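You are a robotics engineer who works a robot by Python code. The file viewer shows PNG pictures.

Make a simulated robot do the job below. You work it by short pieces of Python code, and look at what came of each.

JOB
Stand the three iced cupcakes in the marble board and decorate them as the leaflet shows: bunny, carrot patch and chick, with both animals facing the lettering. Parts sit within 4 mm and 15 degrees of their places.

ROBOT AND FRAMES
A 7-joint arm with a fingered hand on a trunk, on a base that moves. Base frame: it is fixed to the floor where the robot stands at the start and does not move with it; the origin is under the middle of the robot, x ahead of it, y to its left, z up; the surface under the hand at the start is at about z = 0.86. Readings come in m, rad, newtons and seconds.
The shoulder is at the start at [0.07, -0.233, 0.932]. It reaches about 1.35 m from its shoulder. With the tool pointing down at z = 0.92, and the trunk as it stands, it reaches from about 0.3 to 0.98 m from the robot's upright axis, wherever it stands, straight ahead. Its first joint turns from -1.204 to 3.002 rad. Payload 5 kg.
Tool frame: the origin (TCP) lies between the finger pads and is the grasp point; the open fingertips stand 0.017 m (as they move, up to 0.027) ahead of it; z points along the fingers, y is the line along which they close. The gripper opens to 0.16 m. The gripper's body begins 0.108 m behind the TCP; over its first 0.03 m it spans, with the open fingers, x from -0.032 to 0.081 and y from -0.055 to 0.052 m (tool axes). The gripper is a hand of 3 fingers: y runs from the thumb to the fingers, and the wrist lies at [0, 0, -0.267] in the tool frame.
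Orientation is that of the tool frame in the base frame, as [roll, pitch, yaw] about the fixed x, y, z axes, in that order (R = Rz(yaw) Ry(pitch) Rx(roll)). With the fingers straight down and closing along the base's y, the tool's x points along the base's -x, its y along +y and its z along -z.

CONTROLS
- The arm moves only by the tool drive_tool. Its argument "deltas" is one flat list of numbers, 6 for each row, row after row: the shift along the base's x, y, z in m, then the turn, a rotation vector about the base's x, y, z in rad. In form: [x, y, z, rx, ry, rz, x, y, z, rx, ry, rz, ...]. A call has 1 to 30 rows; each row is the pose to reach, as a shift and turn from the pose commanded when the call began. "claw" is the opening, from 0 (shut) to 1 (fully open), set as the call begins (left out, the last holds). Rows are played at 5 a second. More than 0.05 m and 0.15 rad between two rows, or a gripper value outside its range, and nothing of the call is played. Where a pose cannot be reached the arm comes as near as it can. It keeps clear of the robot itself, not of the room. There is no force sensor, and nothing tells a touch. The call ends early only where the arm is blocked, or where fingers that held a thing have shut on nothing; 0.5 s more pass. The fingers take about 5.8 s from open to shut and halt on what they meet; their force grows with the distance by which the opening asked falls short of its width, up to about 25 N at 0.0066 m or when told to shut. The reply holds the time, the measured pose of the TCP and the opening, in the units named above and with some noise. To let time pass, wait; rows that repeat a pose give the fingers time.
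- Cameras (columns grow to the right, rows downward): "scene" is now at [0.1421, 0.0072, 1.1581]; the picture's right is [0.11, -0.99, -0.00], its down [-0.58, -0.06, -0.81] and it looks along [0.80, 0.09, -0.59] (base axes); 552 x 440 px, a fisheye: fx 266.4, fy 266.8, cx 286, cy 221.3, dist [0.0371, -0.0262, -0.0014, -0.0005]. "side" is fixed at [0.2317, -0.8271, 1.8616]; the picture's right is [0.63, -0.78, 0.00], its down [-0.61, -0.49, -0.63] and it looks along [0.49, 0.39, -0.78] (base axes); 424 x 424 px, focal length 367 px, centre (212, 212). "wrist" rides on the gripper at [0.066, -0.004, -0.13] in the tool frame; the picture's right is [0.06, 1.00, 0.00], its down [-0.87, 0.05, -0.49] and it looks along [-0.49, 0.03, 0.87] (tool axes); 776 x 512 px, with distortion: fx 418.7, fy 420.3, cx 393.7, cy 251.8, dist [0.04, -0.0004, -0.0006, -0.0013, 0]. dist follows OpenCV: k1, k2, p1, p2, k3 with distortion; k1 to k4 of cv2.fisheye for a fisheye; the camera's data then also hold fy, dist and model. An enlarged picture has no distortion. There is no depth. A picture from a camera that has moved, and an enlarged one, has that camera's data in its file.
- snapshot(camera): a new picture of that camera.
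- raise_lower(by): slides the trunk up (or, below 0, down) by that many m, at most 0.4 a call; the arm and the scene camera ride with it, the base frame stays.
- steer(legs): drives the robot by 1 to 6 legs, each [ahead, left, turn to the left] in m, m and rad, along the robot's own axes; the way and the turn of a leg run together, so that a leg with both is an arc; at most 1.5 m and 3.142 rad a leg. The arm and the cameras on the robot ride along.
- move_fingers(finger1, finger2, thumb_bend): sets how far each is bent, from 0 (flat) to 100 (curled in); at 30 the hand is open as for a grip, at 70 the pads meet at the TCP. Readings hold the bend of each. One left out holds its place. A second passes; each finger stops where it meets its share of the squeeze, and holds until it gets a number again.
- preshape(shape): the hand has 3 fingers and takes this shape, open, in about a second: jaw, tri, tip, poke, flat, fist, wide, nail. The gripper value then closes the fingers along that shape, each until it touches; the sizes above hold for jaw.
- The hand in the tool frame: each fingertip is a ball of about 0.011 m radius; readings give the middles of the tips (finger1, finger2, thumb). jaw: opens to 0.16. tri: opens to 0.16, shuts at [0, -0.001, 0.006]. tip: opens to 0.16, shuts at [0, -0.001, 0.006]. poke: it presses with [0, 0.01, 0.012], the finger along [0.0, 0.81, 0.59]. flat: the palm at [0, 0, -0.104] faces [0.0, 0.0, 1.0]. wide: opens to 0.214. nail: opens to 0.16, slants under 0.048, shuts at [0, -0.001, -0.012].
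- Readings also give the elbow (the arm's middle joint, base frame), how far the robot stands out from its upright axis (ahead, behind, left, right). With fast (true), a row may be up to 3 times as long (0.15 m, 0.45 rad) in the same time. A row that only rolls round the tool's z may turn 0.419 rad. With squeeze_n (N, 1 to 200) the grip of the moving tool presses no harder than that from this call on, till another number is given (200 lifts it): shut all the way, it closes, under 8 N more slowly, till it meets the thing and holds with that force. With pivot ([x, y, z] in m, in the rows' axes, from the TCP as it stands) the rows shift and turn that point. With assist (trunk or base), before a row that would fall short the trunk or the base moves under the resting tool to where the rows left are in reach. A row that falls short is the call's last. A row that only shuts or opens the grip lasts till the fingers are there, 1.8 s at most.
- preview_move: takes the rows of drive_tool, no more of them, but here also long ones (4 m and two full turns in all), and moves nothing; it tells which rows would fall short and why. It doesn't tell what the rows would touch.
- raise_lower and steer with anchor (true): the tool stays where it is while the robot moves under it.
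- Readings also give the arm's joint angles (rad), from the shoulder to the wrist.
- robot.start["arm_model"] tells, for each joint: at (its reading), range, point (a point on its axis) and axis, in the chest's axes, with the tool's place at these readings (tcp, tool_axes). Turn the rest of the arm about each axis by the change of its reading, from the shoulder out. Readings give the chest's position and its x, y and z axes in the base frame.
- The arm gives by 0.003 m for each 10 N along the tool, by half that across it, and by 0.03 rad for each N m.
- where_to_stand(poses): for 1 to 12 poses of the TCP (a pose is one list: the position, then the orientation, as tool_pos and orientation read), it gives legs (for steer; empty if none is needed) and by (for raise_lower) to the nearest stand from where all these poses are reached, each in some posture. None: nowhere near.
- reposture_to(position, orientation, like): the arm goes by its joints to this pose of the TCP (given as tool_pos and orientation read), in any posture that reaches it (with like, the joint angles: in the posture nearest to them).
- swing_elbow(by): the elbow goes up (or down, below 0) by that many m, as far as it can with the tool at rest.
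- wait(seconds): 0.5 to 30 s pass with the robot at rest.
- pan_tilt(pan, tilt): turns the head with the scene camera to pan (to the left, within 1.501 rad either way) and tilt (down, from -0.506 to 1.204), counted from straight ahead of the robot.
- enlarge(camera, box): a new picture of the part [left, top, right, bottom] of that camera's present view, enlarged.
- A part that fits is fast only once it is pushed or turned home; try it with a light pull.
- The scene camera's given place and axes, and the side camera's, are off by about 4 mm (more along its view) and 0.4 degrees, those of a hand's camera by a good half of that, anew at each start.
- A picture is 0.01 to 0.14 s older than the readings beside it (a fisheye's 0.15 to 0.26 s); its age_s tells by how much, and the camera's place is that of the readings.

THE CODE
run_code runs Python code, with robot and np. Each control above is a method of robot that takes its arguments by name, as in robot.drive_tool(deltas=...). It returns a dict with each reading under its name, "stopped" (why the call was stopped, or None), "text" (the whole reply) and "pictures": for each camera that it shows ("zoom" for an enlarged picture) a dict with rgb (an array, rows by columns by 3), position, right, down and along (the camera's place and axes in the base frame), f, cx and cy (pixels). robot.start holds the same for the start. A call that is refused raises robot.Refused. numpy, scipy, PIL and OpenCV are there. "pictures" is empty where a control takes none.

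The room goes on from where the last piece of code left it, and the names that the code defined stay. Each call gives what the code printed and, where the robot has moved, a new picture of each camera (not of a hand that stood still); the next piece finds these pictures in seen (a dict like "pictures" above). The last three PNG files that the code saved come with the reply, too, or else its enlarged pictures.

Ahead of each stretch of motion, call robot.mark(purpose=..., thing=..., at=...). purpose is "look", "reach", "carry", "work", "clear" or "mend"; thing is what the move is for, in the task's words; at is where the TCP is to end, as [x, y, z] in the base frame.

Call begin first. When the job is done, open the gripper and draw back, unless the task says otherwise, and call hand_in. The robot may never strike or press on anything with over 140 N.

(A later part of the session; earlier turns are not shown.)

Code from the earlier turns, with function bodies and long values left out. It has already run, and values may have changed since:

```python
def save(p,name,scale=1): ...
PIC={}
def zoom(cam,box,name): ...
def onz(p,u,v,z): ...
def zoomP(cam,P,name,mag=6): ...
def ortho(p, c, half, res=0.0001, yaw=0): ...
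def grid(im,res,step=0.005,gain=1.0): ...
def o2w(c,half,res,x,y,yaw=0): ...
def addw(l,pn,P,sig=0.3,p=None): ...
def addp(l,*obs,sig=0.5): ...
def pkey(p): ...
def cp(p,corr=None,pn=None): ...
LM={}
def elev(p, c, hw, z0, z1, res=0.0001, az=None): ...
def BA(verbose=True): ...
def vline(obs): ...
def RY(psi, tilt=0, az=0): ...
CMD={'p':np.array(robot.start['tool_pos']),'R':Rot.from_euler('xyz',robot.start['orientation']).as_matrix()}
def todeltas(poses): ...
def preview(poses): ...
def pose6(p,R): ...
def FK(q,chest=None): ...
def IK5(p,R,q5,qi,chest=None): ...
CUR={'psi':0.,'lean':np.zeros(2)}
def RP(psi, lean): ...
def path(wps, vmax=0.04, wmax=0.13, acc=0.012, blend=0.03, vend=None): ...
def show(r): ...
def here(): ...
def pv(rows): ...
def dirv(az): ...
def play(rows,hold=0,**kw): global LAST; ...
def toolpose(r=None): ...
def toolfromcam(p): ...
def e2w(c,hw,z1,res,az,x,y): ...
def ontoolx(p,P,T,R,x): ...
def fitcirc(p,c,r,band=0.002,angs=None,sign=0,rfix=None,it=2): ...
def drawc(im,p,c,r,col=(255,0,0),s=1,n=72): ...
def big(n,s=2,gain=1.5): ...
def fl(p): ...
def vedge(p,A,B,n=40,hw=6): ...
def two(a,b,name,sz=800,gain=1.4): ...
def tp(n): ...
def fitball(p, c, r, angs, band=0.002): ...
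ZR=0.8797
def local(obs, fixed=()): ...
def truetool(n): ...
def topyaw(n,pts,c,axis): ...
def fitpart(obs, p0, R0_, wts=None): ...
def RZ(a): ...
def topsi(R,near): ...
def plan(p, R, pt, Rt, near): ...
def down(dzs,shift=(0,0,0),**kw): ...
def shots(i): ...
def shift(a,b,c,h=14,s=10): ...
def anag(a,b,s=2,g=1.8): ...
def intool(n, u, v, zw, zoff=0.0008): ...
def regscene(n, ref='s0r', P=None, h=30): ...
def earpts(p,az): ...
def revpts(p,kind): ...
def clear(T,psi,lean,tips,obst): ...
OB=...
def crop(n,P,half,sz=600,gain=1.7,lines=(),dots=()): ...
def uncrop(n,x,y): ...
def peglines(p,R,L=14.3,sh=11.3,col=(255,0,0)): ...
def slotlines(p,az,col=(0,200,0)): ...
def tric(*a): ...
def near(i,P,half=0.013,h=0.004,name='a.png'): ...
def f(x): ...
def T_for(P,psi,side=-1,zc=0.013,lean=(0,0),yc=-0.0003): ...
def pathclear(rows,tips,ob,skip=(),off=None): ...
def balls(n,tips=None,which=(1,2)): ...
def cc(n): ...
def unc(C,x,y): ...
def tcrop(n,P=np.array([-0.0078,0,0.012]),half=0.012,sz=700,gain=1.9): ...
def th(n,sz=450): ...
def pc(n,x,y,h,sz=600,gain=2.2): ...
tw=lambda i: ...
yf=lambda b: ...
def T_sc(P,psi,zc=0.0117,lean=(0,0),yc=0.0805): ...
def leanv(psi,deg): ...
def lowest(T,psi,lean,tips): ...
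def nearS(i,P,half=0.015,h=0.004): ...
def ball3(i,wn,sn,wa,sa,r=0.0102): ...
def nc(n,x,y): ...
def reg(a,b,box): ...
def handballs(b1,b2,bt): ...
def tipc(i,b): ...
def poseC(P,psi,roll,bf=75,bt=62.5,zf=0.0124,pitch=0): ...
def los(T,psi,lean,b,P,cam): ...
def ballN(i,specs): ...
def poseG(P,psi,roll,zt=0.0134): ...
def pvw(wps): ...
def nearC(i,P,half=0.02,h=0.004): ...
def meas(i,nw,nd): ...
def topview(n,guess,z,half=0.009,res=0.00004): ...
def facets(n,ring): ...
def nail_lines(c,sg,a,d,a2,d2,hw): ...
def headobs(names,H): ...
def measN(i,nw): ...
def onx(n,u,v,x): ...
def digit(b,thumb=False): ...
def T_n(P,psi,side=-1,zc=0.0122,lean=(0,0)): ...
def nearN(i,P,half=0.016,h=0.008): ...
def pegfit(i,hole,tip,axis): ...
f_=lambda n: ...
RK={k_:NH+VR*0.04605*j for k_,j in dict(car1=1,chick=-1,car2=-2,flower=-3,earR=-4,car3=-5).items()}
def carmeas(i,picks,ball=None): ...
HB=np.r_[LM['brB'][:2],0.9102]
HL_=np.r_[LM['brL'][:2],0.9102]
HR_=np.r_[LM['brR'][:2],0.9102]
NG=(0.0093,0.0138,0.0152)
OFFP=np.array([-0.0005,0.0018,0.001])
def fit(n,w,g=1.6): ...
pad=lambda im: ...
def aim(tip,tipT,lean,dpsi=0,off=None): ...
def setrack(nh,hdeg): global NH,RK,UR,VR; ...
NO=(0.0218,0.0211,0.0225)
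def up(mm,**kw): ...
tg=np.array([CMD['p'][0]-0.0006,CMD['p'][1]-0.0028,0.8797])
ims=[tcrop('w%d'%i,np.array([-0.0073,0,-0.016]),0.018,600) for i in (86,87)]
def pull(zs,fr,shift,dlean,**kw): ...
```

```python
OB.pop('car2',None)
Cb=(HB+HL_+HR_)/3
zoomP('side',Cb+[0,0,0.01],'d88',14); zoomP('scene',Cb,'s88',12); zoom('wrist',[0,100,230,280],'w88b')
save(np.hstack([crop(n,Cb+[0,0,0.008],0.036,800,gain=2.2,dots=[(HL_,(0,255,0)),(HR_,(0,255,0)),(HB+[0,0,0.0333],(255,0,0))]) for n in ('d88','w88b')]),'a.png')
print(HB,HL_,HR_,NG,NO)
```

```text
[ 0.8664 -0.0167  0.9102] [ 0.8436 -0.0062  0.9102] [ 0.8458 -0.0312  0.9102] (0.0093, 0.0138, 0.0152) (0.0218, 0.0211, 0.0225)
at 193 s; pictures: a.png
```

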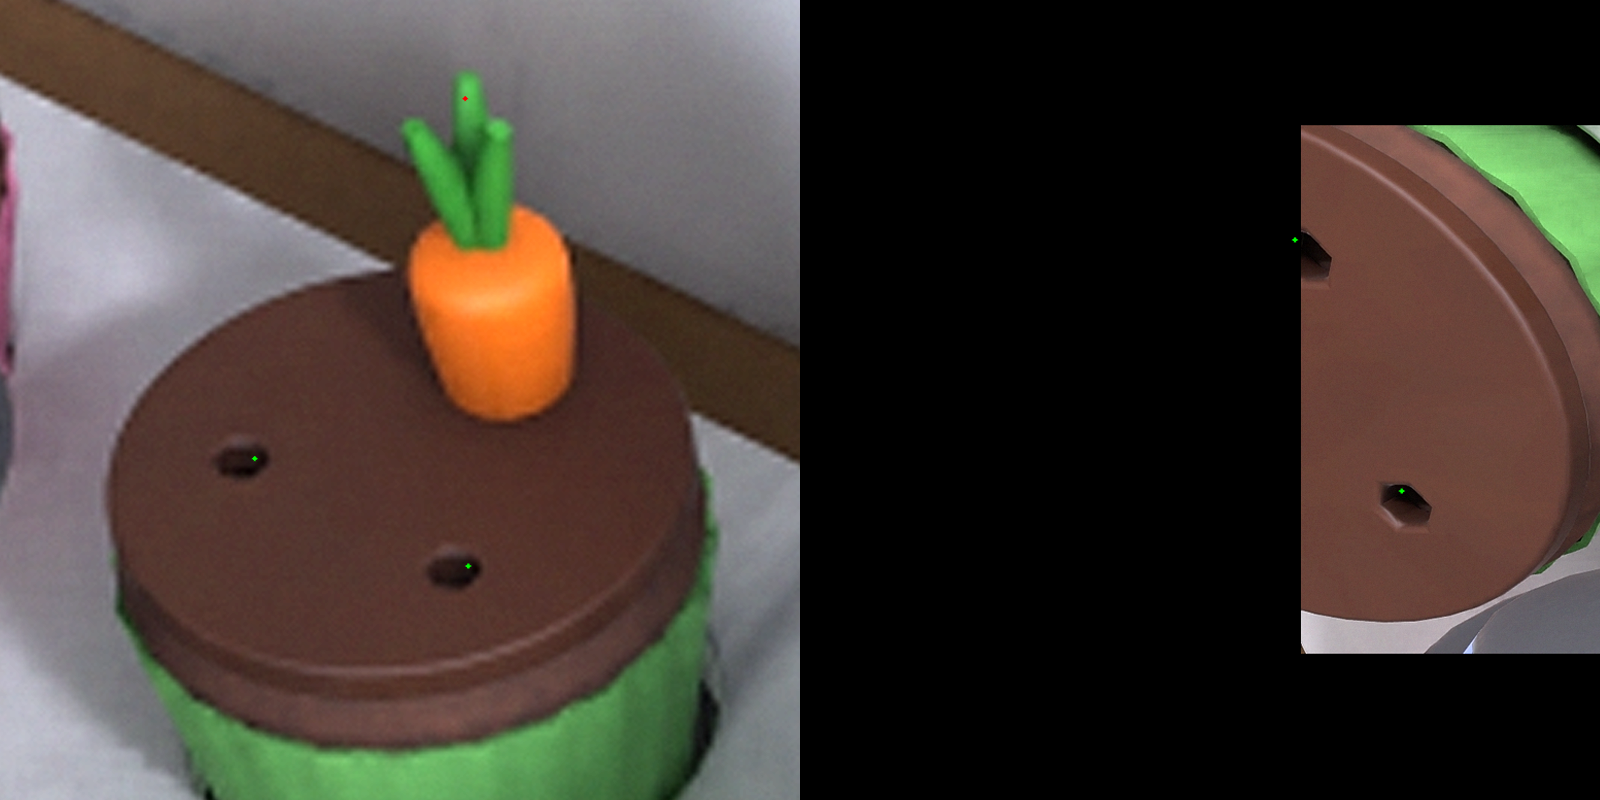

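```python
def sz(n,x,y,z): return onz(cp(n),*uncrop(n,x,y)[1:],z)
HL2=sz('d88',242,457,0.9102); HR2=sz('d88',454,567,0.9102); Lb=np.array([sz('d88',x,y,0.9435) for x,y in((413,127),(468,77),(499,128))]); HB2=Lb.mean(0)-[0,0,0.0333]
print(HL2,HR2,HB2,sz('w88b',1405,504,0.9102),np.degrees(np.arctan2(*(Lb-Lb.mean(0))[:,1::-1].T)), 'cake heading',np.degrees(np.arctan2(-(HL2-HR2)[0],(HL2-HR2)[1])))
HL_,HR_,HB=HL2,HR2,HB2; OB['carB']=revpts(HB,'car')
ob={k:v for k,v in OB.items() if k in('earL','earR','nose','carB')}
for nm,H in (('HR',HR_),('HL',HL_)):
    for psi in (-80,-65,-50,-35,-20,0,20,30,37,42,47,55,65,80,100,130,165,180,195):
        T=T_n(H,psi,zc=0.0135); print(nm,psi,{k:v for k,v in clear(T,psi,(0,0),NG,ob).items() if v[0]<12},'| open',{k:v for k,v in clear(T,psi,(0,0),NO,ob).items() if v[0]<12})
```

```text
[ 0.8431 -0.0053  0.9102] [ 0.8449 -0.0303  0.9102] [ 0.865  -0.0176  0.9102] [ 0.8437 -0.0047  0.9102] [156.8315  35.5706 -82.8095] cake heading 4.170292439319703
HR -80 {'wall': (8.8, 'f2prox'), 'carB': (-3.4, 'f1distal')} | open {'wall': (5.9, 'f2prox'), 'carB': (-3.9, 'f1distal')}
HR -65 {'wall': (7.3, 'f2PIP'), 'carB': (-6.0, 'f2distal')} | open {'wall': (4.6, 'f2PIP'), 'carB': (-6.2, 'f2distal')}
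HR -50 {'wall': (11.2, 'f2PIP'), 'carB': (-9.4, 'f2distal')} | open {'wall': (8.8, 'f2PIP'), 'carB': (-9.0, 'f2distal')}
HR -35 {'earR': (7.9, 'f1PIP'), 'carB': (-9.7, 'f2distal')} | open {'earR': (4.7, 'f1PIP'), 'carB': (-9.0, 'f2distal')}
HR -20 {'earR': (11.0, 'f1prox'), 'carB': (-9.8, 'f2distal')} | open {'earR': (6.8, 'f1prox'), 'carB': (-9.4, 'f2distal')}
HR 0 {'earR': (11.4, 'f2prox'), 'carB': (-4.7, 'f2distal')} | open {'earR': (8.8, 'f2prox'), 'carB': (-2.5, 'f2distal')}
HR 20 {'carB': (0.4, 'f2distal')} | open {'carB': (4.9, 'f2distal')}
HR 30 {'carB': (3.1, 'f2distal')} | open {'carB': (8.2, 'f2distal')}
HR 37 {'carB': (5.0, 'f2distal')} | open {'carB': (10.5, 'f2distal')}
HR 42 {'carB': (6.3, 'f2distal')} | open {}
HR 47 {'carB': (7.6, 'f2distal')} | open {}
HR 55 {'carB': (9.5, 'f2distal')} | open {}
HR 65 {'carB': (9.0, 'thdistal')} | open {'carB': (10.7, 'thdistal')}
HR 80 {'carB': (4.9, 'thdistal')} | open {'wall': (11.7, 'thPIP'), 'carB': (5.4, 'thdistal')}
HR 100 {'carB': (-2.0, 'thdistal')} | open {'wall': (9.5, 'thPIP'), 'carB': (-2.1, 'thdistal')}
HR 130 {'carB': (-11.0, 'thdistal')} | open {'wall': (11.2, 'thPIP'), 'carB': (-11.1, 'thdistal')}
HR 165 {'wall': (-12.2, 'cam'), 'carB': (-9.5, 'thdistal')} | open {'wall': (-12.2, 'cam'), 'carB': (-8.1, 'thdistal')}
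HR 180 {'wall': (-16.1, 'cam'), 'carB': (-5.4, 'thdistal')} | open {'wall': (-16.1, 'cam'), 'carB': (-2.2, 'thdistal')}
HR 195 {'wall': (-14.4, 'cam'), 'carB': (-1.1, 'f1distal')} | open {'wall': (-14.4, 'cam'), 'carB': (3.5, 'thdistal')}
HL -80 {'wall': (8.0, 'f2prox'), 'carB': (-8.8, 'f2distal')} | open {'wall': (5.1, 'f2prox'), 'carB': (-8.8, 'f2distal')}
HL -65 {'wall': (6.5, 'f2PIP'), 'earR': (7.4, 'f1DIP'), 'carB': (-4.4, 'f2distal')} | open {'wall': (3.8, 'f2PIP'), 'earR': (7.2, 'f1DIP'), 'carB': (-3.1, 'f2distal')}
HL -50 {'wall': (10.4, 'f2PIP'), 'earR': (-0.5, 'f1mid'), 'carB': (-0.7, 'f2distal')} | open {'wall': (8.0, 'f2PIP'), 'earR': (-2.9, 'f1mid'), 'carB': (2.6, 'f2distal')}
HL -35 {'earR': (-7.0, 'f1mid'), 'earL': (4.0, 'f1PIP'), 'carB': (3.3, 'f2distal')} | open {'earR': (-10.8, 'f1mid'), 'earL': (2.2, 'f1PIP'), 'nose': (7.9, 'f1DIP'), 'carB': (7.9, 'f2distal')}
HL -20 {'earR': (0.8, 'f1PIP'), 'earL': (6.8, 'f1prox'), 'carB': (7.3, 'f2distal')} | open {'earR': (-0.6, 'f1mid'), 'earL': (2.9, 'f1prox'), 'nose': (5.7, 'f1DIP')}
HL 0 {'earR': (-6.2, 'f2mid'), 'earL': (7.3, 'f2prox'), 'carB': (10.9, 'thdistal')} | open {'earR': (-8.2, 'f2mid'), 'earL': (5.0, 'f2prox'), 'nose': (11.3, 'f1DIP')}
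HL 20 {'earR': (8.9, 'f2DIP'), 'carB': (5.2, 'thdistal')} | open {'earR': (9.0, 'f2DIP'), 'nose': (11.2, 'f2mid'), 'carB': (5.5, 'thdistal')}
HL 30 {'carB': (1.7, 'thdistal')} | open {'nose': (9.5, 'f2DIP'), 'carB': (1.7, 'thdistal')}
HL 37 {'carB': (-0.9, 'thdistal')} | open {'nose': (11.8, 'f2DIP'), 'carB': (-1.1, 'thdistal')}
HL 42 {'carB': (-2.9, 'thdistal')} | open {'carB': (-3.1, 'thdistal')}
HL 47 {'carB': (-5.1, 'thdistal')} | open {'carB': (-5.2, 'thdistal')}
HL 55 {'carB': (-8.4, 'thdistal')} | open {'carB': (-8.6, 'thdistal')}
HL 65 {'carB': (-11.2, 'thdistal')} | open {'carB': (-11.2, 'thdistal')}
HL 80 {'carB': (-10.8, 'thdistal')} | open {'wall': (10.9, 'thPIP'), 'carB': (-10.7, 'thdistal')}
HL 100 {'carB': (-9.7, 'thdistal')} | open {'wall': (8.7, 'thPIP'), 'carB': (-9.2, 'thdistal')}
HL 130 {'carB': (-1.0, 'thdistal')} | open {'wall': (10.4, 'thPIP'), 'carB': (2.9, 'thdistal')}
HL 165 {'wall': (-13.0, 'cam'), 'earR': (-1.3, 'thmid'), 'carB': (-9.3, 'f1distal')} | open {'wall': (-13.0, 'cam'), 'earR': (-5.4, 'thmid'), 'earL': (10.9, 'thPIP'), 'carB': (-1.8, 'f1distal')}
HL 180 {'wall': (-16.9, 'cam'), 'earR': (-4.7, 'thmid'), 'earL': (11.6, 'thprox'), 'carB': (-9.5, 'f1distal')} | open {'wall': (-16.9, 'cam'), 'earR': (-8.4, 'thmid'), 'earL': (8.6, 'thmid'), 'nose': (7.7, 'thDIP'), 'carB': (-8.0, 'f1distal')}
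HL 195 {'wall': (-15.2, 'cam'), 'earR': (3.6, 'thDIP'), 'earL': (10.5, 'thPIP'), 'carB': (-9.7, 'f1distal')} | open {'wall': (-15.2, 'cam'), 'earR': (3.8, 'thPIP'), 'earL': (8.2, 'thPIP'), 'nose': (6.4, 'thmid'), 'carB': (-8.9, 'f1distal')}
at 193 s; pictures: none, as the robot has not moved
```

```python
NG1=(NG[1],NG[0],NG[2]); NS=(0.018,0.018,0.0195)
def mn(d): 
    k=min(d,key=lambda k:d[k][0]); return (d[k][0],k,d[k][1])
for nm,H,Ho in (('HL last',HL_,HR_),('HR last',HR_,HL_)):
    ob2=dict(ob); ob2['carO']=revpts(Ho,'car')
    for side,g in((-1,NG),(1,NG1)):
        for psi in range(-95,255,5):
            T=T_n(H,psi,side,zc=0.0135); a=mn(clear(T,psi,(0,0),g,ob2)); 
            if a[0]>-2.5: print(nm,side,psi,a,mn(clear(T,psi,(0,0),NS,ob2)))
```

```text
HL last -1 -55 (-2.0, 'carB', 'f2distal') (-0.8, 'carB', 'f2distal')
HL last -1 -50 (-0.7, 'carB', 'f2distal') (-2.3, 'earR', 'f1mid')
HL last -1 -20 (-0.8, 'carO', 'thdistal') (-0.9, 'carO', 'thdistal')
HL last 1 85 (-0.7, 'carB', 'thdistal') (-0.8, 'carB', 'thdistal')
HL last 1 90 (1.2, 'carB', 'thdistal') (1.2, 'carB', 'thdistal')
HL last 1 95 (3.1, 'carB', 'thdistal') (3.0, 'carB', 'thdistal')
HL last 1 100 (3.2, 'carO', 'f1distal') (4.7, 'carB', 'thdistal')
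HL last 1 105 (1.9, 'carO', 'f1distal') (4.1, 'carO', 'f1distal')
HL last 1 110 (0.6, 'carO', 'f1distal') (2.5, 'carO', 'f1distal')
HL last 1 115 (-0.8, 'carO', 'f1distal') (0.9, 'carO', 'f1distal')
HL last 1 120 (-2.1, 'carO', 'f1distal') (-0.8, 'carO', 'f1distal')
HR last -1 70 (-1.6, 'carO', 'f2distal') (-0.3, 'carO', 'f2distal')
HR last -1 75 (-0.3, 'carO', 'f2distal') (1.4, 'carO', 'f2distal')
HR last -1 80 (1.0, 'carO', 'f2distal') (3.1, 'carO', 'f2distal')
HR last -1 85 (2.4, 'carO', 'f2distal') (3.3, 'carB', 'thdistal')
HR last -1 90 (1.7, 'carB', 'thdistal') (1.6, 'carB', 'thdistal')
HR last -1 95 (-0.1, 'carB', 'thdistal') (-0.2, 'carB', 'thdistal')
HR last -1 100 (-2.0, 'carB', 'thdistal') (-2.0, 'carB', 'thdistal')
HR last 1 205 (-2.1, 'carO', 'thdistal') (-2.2, 'carO', 'thdistal')
HR last 1 210 (-0.1, 'carO', 'thdistal') (-0.2, 'carO', 'thdistal')
HR last 1 215 (1.8, 'carO', 'thdistal') (1.7, 'carO', 'thdistal')
HR last 1 220 (1.8, 'carB', 'f1distal') (3.5, 'carO', 'thdistal')
HR last 1 225 (0.4, 'carB', 'f1distal') (2.7, 'carB', 'f1distal')
HR last 1 230 (-0.9, 'carB', 'f1distal') (1.1, 'carB', 'f1distal')
HR last 1 235 (-2.3, 'carB', 'f1distal') (-0.5, 'carB', 'f1distal')
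at 193 s; pictures: none, as the robot has not moved
```

```python
def partclear(rows,ptool,ob_,off=np.array([-0.0005,0.0015,0.001])):
    rows=np.vstack([np.r_[CMD['p'],CUR['psi'],CUR['lean']],rows]); best={}
    for i in range(len(rows)-1):
        for t in (0.33,0.67,1):
            x=rows[i]*(1-t)+rows[i+1]*t; P=x[:3]+off+RP(x[3],x[4:])@ptool
            for k_,v in ob_.items():
                d=round(float(np.linalg.norm(v-P,axis=1).min()*1e3),1)
                if d<20 and(k_ not in best or d<best[k_][0]): best[k_]=(d,i)
    return best
base_t=np.array([-0.0069,0.0008,0.0013])
psi=55; Tf=HR_-RP(psi,(0,0))@base_t; hov=Tf+[0,0,0.0185]-OFFP
p0=CMD['p'].copy()
rows=path([(p0+[0,0,0.024],92,(0,1.0)),(np.r_[hov[:2]+[-0.04,0.004],hov[2]+0.009],62,(0,0)),(hov,psi,(0,0))],vmax=0.022,acc=0.005,blend=(0.014,0.025))
print(pathclear(rows,NG,OB,off=OFFP)); print(partclear(rows,base_t+[0,0,0.014],OB)); pv(rows)
print([los(hov+OFFP,psi,(0,0),NG,HR_+[0,0,0.003],c) for c in('wrist','scene','side')])
print(np.round(rows,4))
```

```text
{'chick': (19.4, 'f2distal', 0), 'flower': (10.4, 'f1nail', 0), 'rack': (10.1, 'f2nail', 0), 'board': (21.3, 'thmid', 0), 'carB': (10.5, 'f2distal', 10), 'brown': (18.2, 'f2nail', 10)}
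{'rack': (0.7, 0), 'brown': (5.1, 10), 'carB': (17.5, 10)}
11 rows: every row is in reach
[(1.6, 'f1distal'), (11.3, 'f1mid'), (-1.0, 'f1distal')]
[[ 0.738  -0.0049  0.8935 92.      0.      1.337 ]
 [ 0.738  -0.0049  0.902  91.9948  0.      1.1953]
 [ 0.7423 -0.0069  0.9139 89.9679  0.      0.9565]
 [ 0.7552 -0.0128  0.9202 83.9161  0.      0.7305]
 [ 0.7703 -0.0197  0.9259 76.8847  0.      0.4962]
 [ 0.7853 -0.0266  0.9316 69.8533  0.      0.2622]
 [ 0.8035 -0.0329  0.9352 62.9697  0.      0.0645]
 [ 0.8201 -0.036   0.9339 58.8776  0.      0.0013]
 [ 0.832  -0.0372  0.9313 56.7655  0.      0.    ]
 [ 0.8393 -0.038   0.9296 55.4815  0.      0.    ]
 [ 0.8421 -0.0382  0.929  55.      0.      0.    ]]
at 193 s; pictures: scene, wrist, side
```

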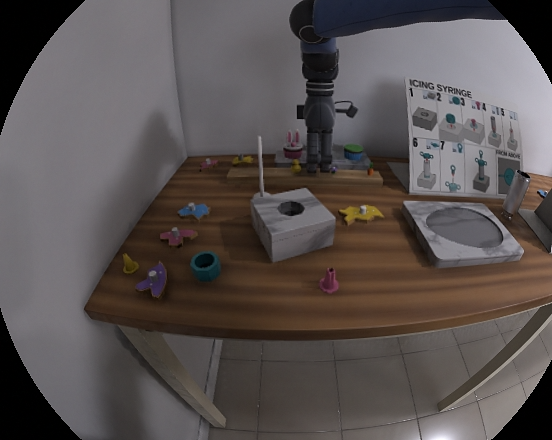

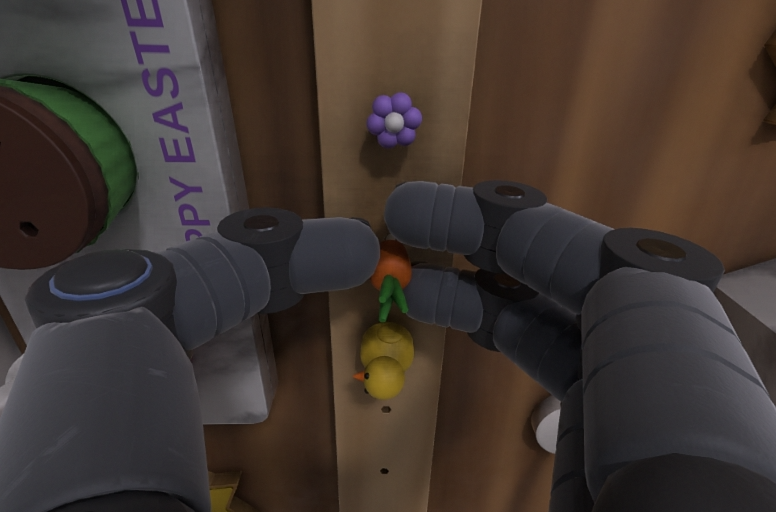

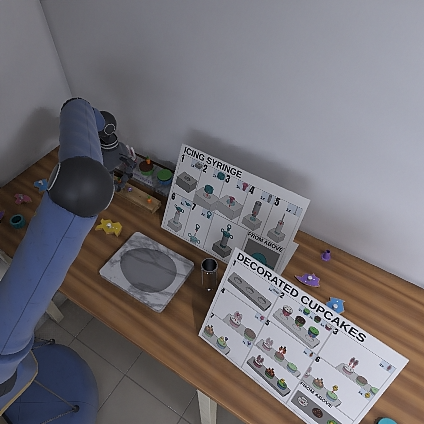

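```python
robot.mark(purpose='carry',thing='second carrot',at=fl(Tf))
play(rows)
nearN(89,HR_,0.018,0.010)
```

```text
t 195.8 stopped None pos [0.8422, -0.0348, 0.9313] err mm [0.1 3.4 2.3] rot deg [-0.1   0.25  0.15] w 0.0028
  tips [[0.0149, 0.0073, -0.0124], [-0.0153, 0.0137, -0.0111], [-0.0006, -0.0146, -0.0127]] bend [76.0, 73.0, 60.0] q [2.372, 0.168, -2.232, 1.379, -1.271, 0.859, 0.108] elbow [0.4767, -0.3022, 1.3176] chest [0.0042, -0.0022, 0.9314]
  !! joints allow a turn about the tool's z of [2.967, -3.316]
at 196 s; pictures: scene, wrist, side, a.png
```

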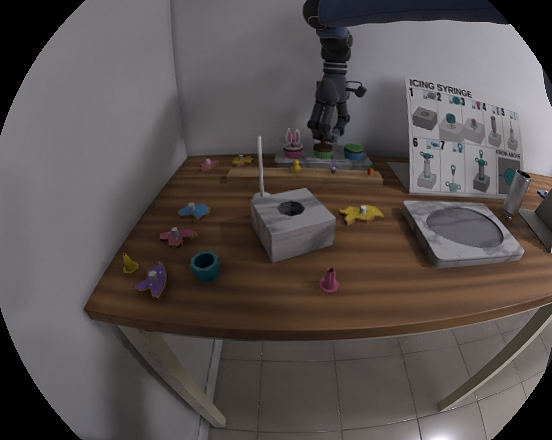

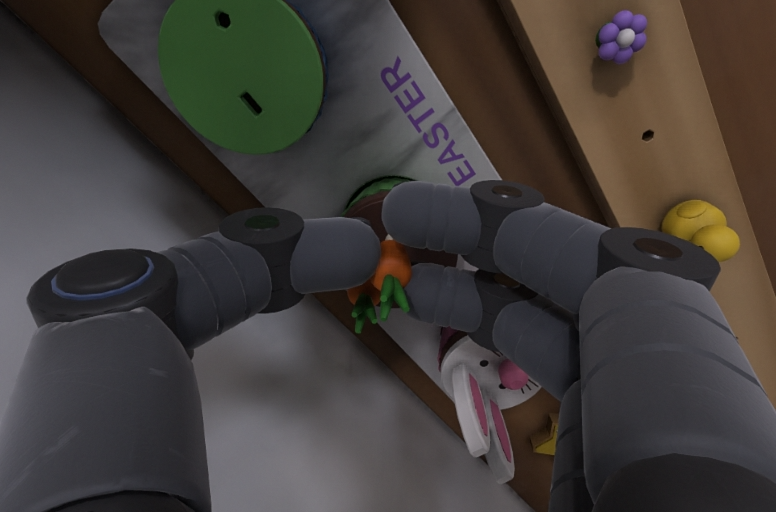

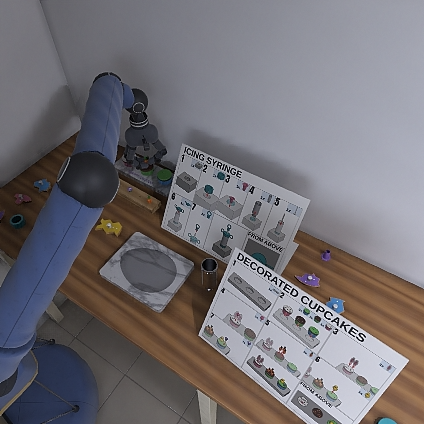

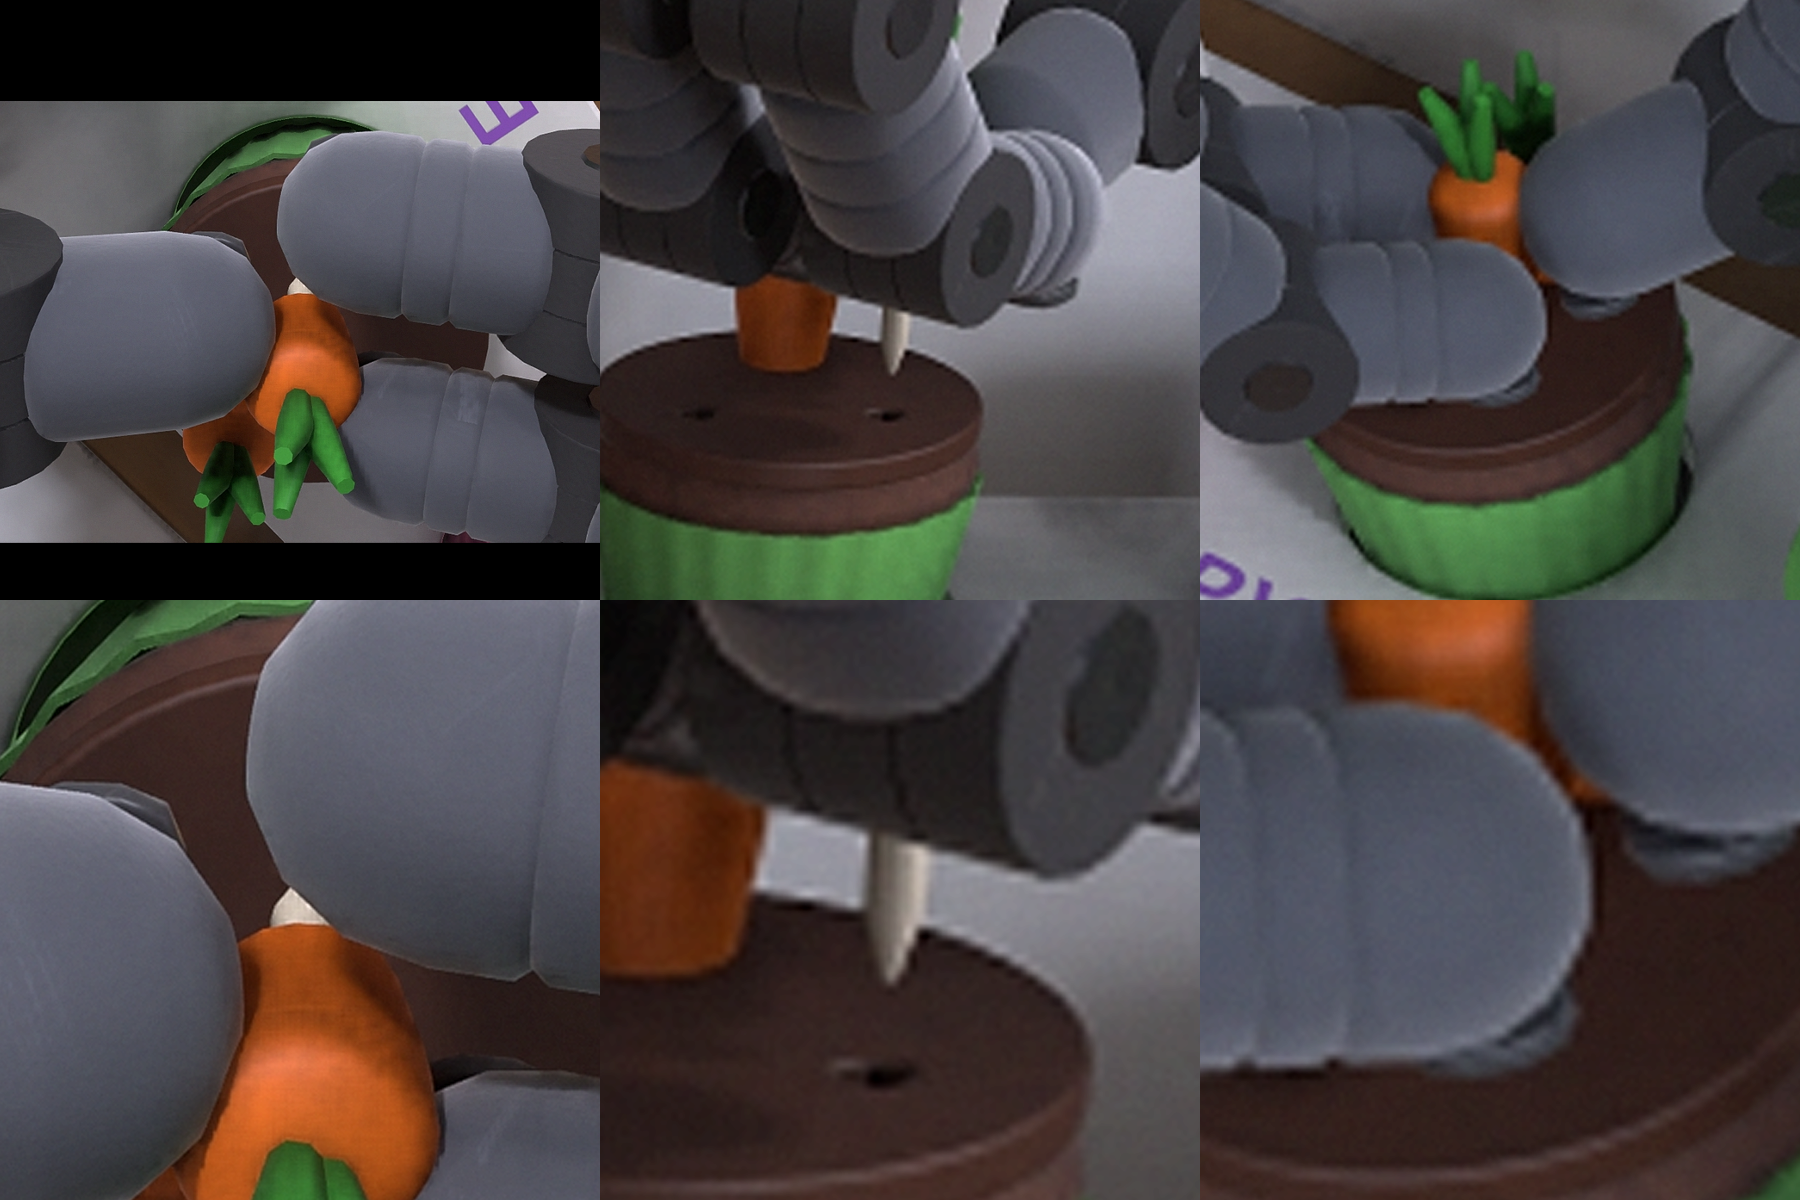

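```python
o89=[('tip',)+uncrop('s89',890,985),('tip',)+uncrop('w89',296,879),('HR_',)+uncrop('s89',876,1073)]
crop('s89',HR_+[0,0,0.015],0.04); o89.append(('HL_',)+uncrop('s89',698,413))
save(np.hstack([crop('w89',HR_+[0.006,0.003,0.042],0.018,800),crop('d89',HR_+[0.002,-0.003,0.045],0.018,800)]),'a.png')
zoom('wrist',[140,0,380,160],'w89g'); zoom('wrist',[540,0,776,280],'w89r')
save(PIC['w89g'],'b.png'); save(PIC['w89r'],'c.png')
```

```text
at 196 s; pictures: a.png, b.png, c.png
```

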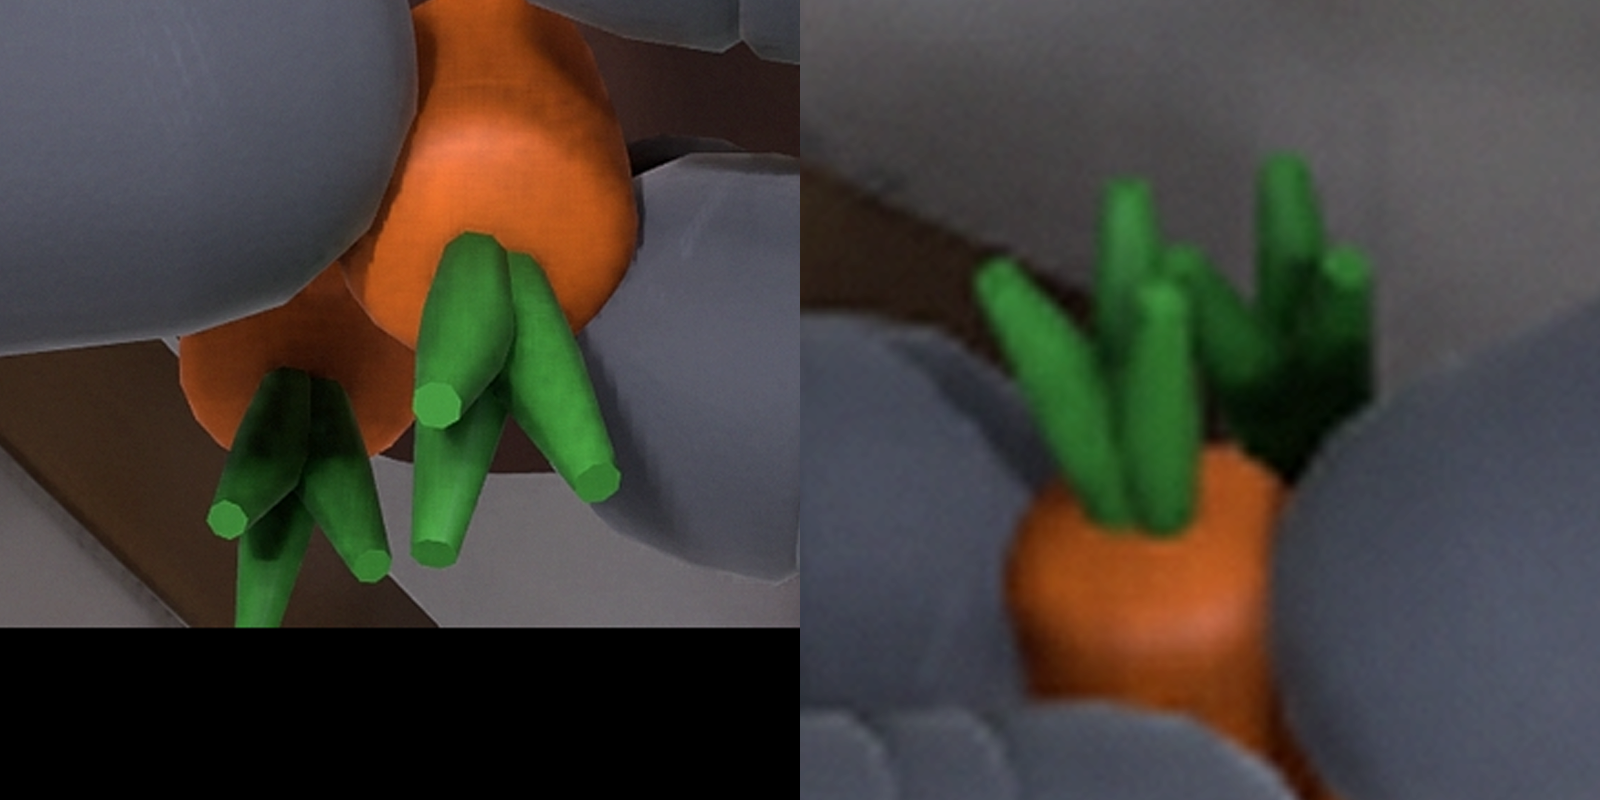

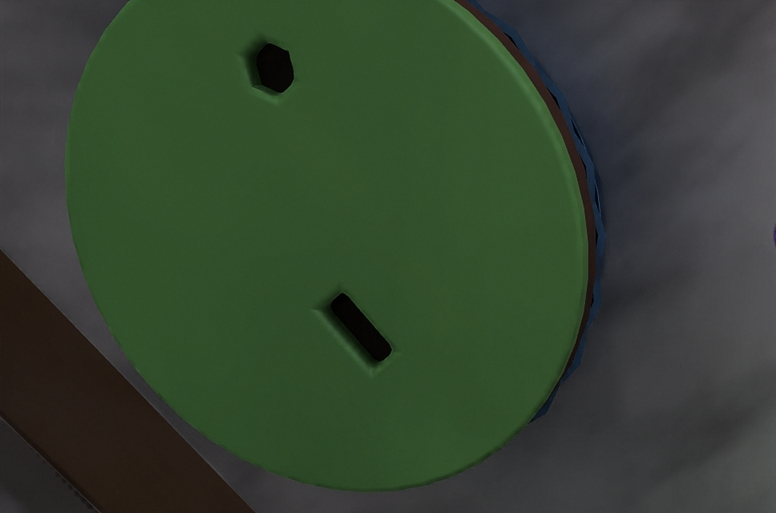

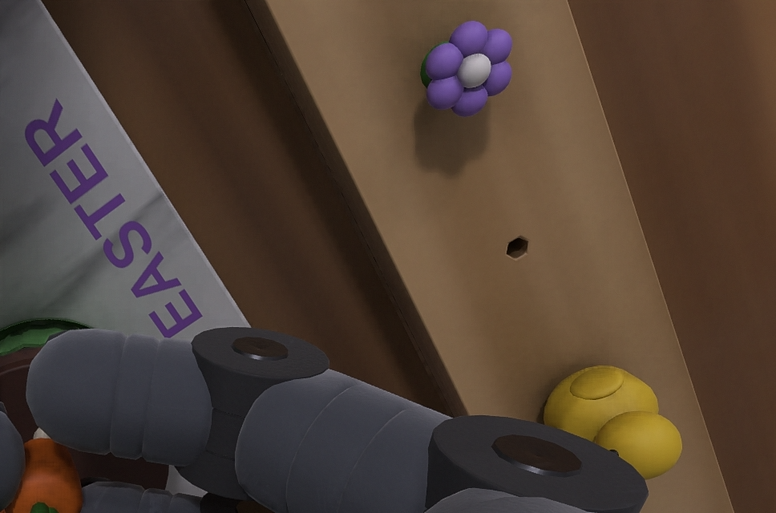

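```python
LM['HR_']=HR_; LM['HL_']=HL_; LM['Lb0'],LM['Lb1'],LM['Lb2']=Lb
obs=o89+[('L0',)+uncrop('w89',437,405),('L0',)+uncrop('d89',1161,298),('L1',)+uncrop('w89',597,482),('L1',)+uncrop('d89',997,275),('L2',)+uncrop('w89',434,552),('L2',)+uncrop('d89',1127,190),('Lb2',)+uncrop('w89',227,520),('Lb0',)+uncrop('w89',371,565)]
X=local(obs,fixed=('HR_','HL_','Lb0','Lb2'))
Ls=np.array([X['L%d'%j] for j in range(3)]); c=Ls.mean(0); ax=c-X['tip']
print('tip-hole',np.round((X['tip']-HR_)*1e3,2),'len',np.linalg.norm(ax),'lean',np.degrees(np.arctan(ax[:2]/ax[2])),'az',np.round(np.degrees(np.arctan2(*(Ls-c)[:,1::-1].T)),1))
T_,R_=truetool('w89'); print('off',T_-CMD['p'],'tip in tool',R_.T@(X['tip']-T_),'leaves',R_.T@(c-T_))
print('green',onz(cp('w89g'),267,68,0.9102),onz(cp('w89g'),355,331,0.9102),LM['grnS1'],LM['grnSlot'],'rack',onz(cp('w89r'),517,247,ZR),onz(cp('w89r'),474,70,ZR+0.0145))
```

```text
res mm [0.07 0.02 0.08 0.08 0.01 0.03 0.02 0.08 0.   0.02 0.06 0.05]
tip-hole [ 0.72 -0.51  5.15] len 0.04775732210133615 lean [-0.2946  1.2047] az [-92.  148.9  27.1]
off [0.0006 0.0028 0.001 ] tip in tool [-0.0055  0.0002  0.0147] leaves [-0.0061  0.0011 -0.0331]
green [ 0.8529 -0.1184  0.9102] [ 0.8618 -0.0951  0.9102] [ 0.853  -0.1185  0.9099] [ 0.8619 -0.0951  0.9099] rack [0.737  0.0024 0.8797] [ 0.7406 -0.0435  0.8942]
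at 196 s; pictures: none, as the robot has not moved
```

```python
off89=T_-CMD['p']; tip_t=R_.T@(X['tip']-T_)
tg=aim(X['tip'],HR_+[0.0003,0.0008,0.0012],np.degrees(np.arctan(ax[:2]/ax[2])),3,off89)
print(tg)
play(path([tg],vmax=0.01,acc=0.003))
nearN(90,HR_,0.018,0.010)
def two(i,Pw,Pd,half=0.018):
    PIC['W%d'%i]=PIC['w%d'%i]; PIC['D%d'%i]=PIC['d%d'%i]
    save(np.hstack([crop('W%d'%i,Pw,half,800),crop('D%d'%i,Pd,half,800)]),'b.png')
two(90,HR_+[0.006,0.003,0.039],HR_+[0.002,-0.003,0.042])
```

```text
(array([ 0.842 , -0.0374,  0.925 ]), np.float64(57.99999999999999), array([ 0.3573, -1.1876]))
t 196.7 stopped None pos [0.8423, -0.0367, 0.9269] err mm [0.3 0.7 1.9] rot deg [-0.24 -0.03 -0.21] w 0.0028
  tips [[0.0149, 0.0073, -0.0124], [-0.0153, 0.0137, -0.0111], [-0.0006, -0.0146, -0.0127]] bend [76.0, 73.0, 60.0] q [2.367, 0.182, -2.229, 1.389, -1.253, 0.857, 0.077] elbow [0.4763, -0.3036, 1.3136] chest [0.0042, -0.0025, 0.9314]
  !! joints allow a turn about the tool's z of [2.967, -3.316]
at 197 s; pictures: scene, wrist, side, a.png, b.png
```

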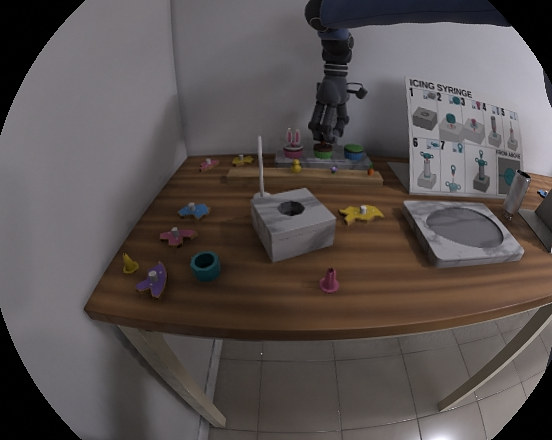

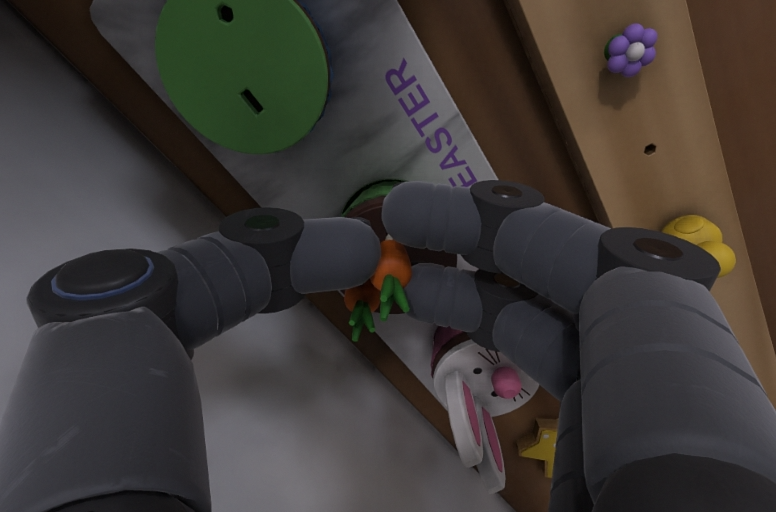

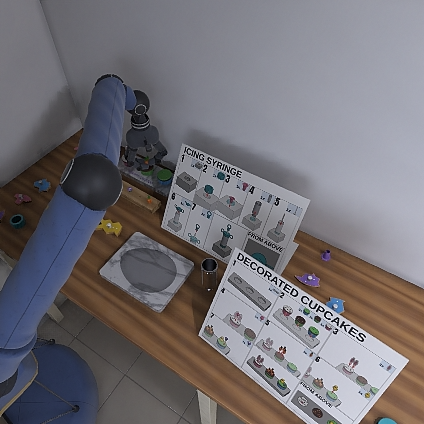

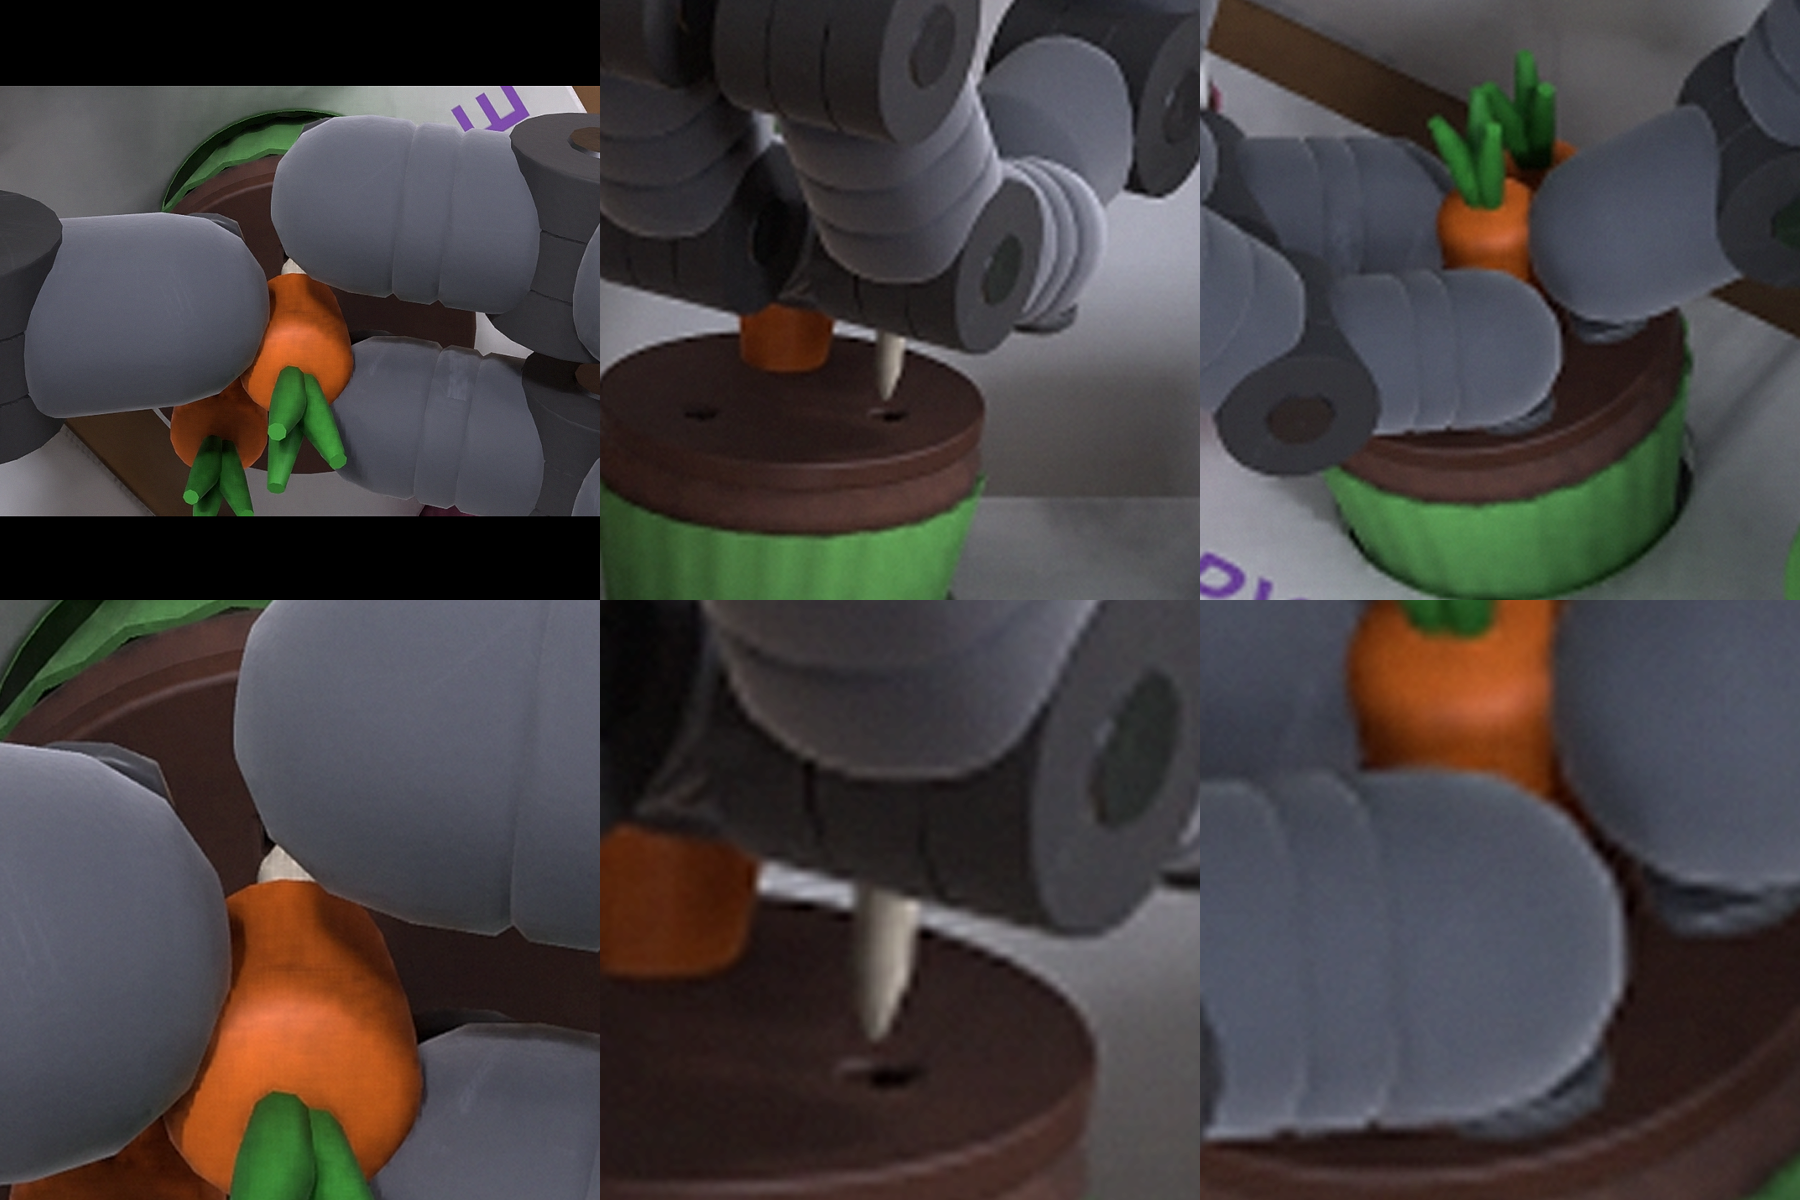

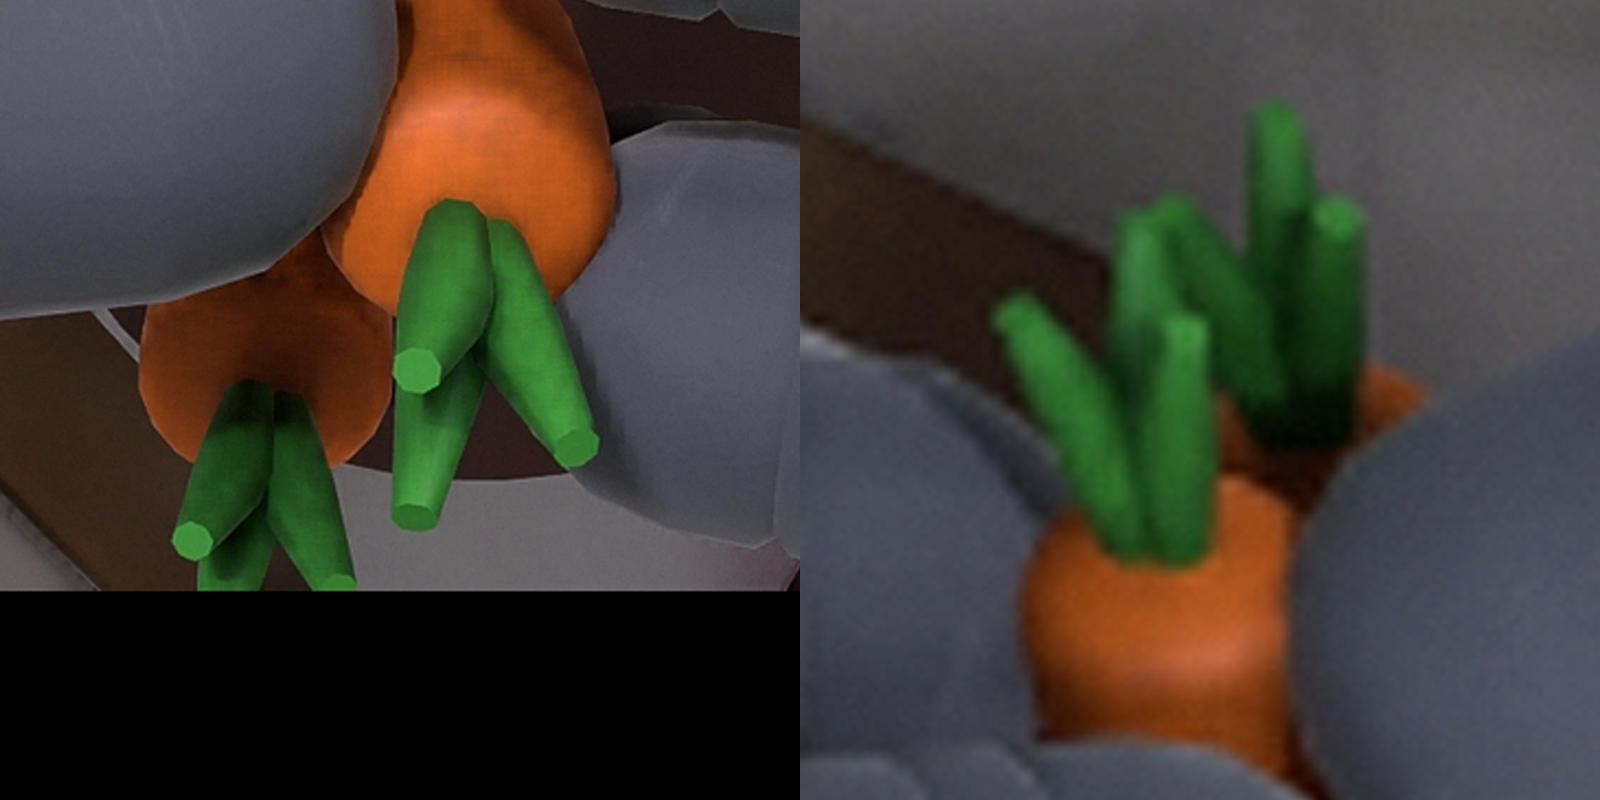

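```python
obs=[('L0',)+uncrop('W90',418,370),('L0',)+uncrop('D90',1184,329),('L1',)+uncrop('W90',576,446),('L1',)+uncrop('D90',1014,310),('L2',)+uncrop('W90',415,517),('L2',)+uncrop('D90',1139,222),('Lb2',)+uncrop('W90',192,541),('Lb0',)+uncrop('W90',336,591)]
X=local(obs,fixed=('Lb0','Lb2'))
Ls=np.array([X['L%d'%j] for j in range(3)]); c=Ls.mean(0); T_,R_=truetool('w90'); tip=T_+R_@tip_t; ax=c-tip
print('tip-hole',np.round((tip-HR_)*1e3,2),'leaves-hole',np.round((c-HR_)*1e3,2),'lean',np.degrees(np.arctan(ax[:2]/ax[2])),'off',T_-CMD['p'],R_.T@(c-T_))
```

```text
res mm [0.   0.   0.05 0.2  0.01 0.04 0.08 0.09]
tip-hole [ 0.58 -0.61  0.59] leaves-hole [ 0.38 -0.48 48.53] lean [-0.2371  0.1503] off [0.0008 0.0015 0.0004] [-0.006   0.0011 -0.0332]
at 197 s; pictures: none, as the robot has not moved
```

```python
down((2,5,8.5,12,14.7,16.2),shift=(-0.0002,0.0002,0))
nearN(91,HR_,0.018,0.010)
two(91,HR_+[0.006,0.003,0.029],HR_+[0.002,-0.003,0.035])
```

```text
t 198.0 stopped None pos [0.8415, -0.0358, 0.9102] err mm [-0.3  1.4  1.4] rot deg [-0.24 -0.03 -0.21] w 0.003
  tips [[0.0149, 0.0073, -0.0124], [-0.0153, 0.0137, -0.0111], [-0.0006, -0.0146, -0.0127]] bend [76.0, 73.0, 60.0] q [2.349, 0.194, -2.217, 1.41, -1.241, 0.829, 0.099] elbow [0.481, -0.3131, 1.3079] chest [0.0041, -0.0024, 0.9314]
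  !! joints allow a turn about the tool's z of [2.967, -3.316]
at 198 s; pictures: scene, wrist, side, a.png, b.png
```

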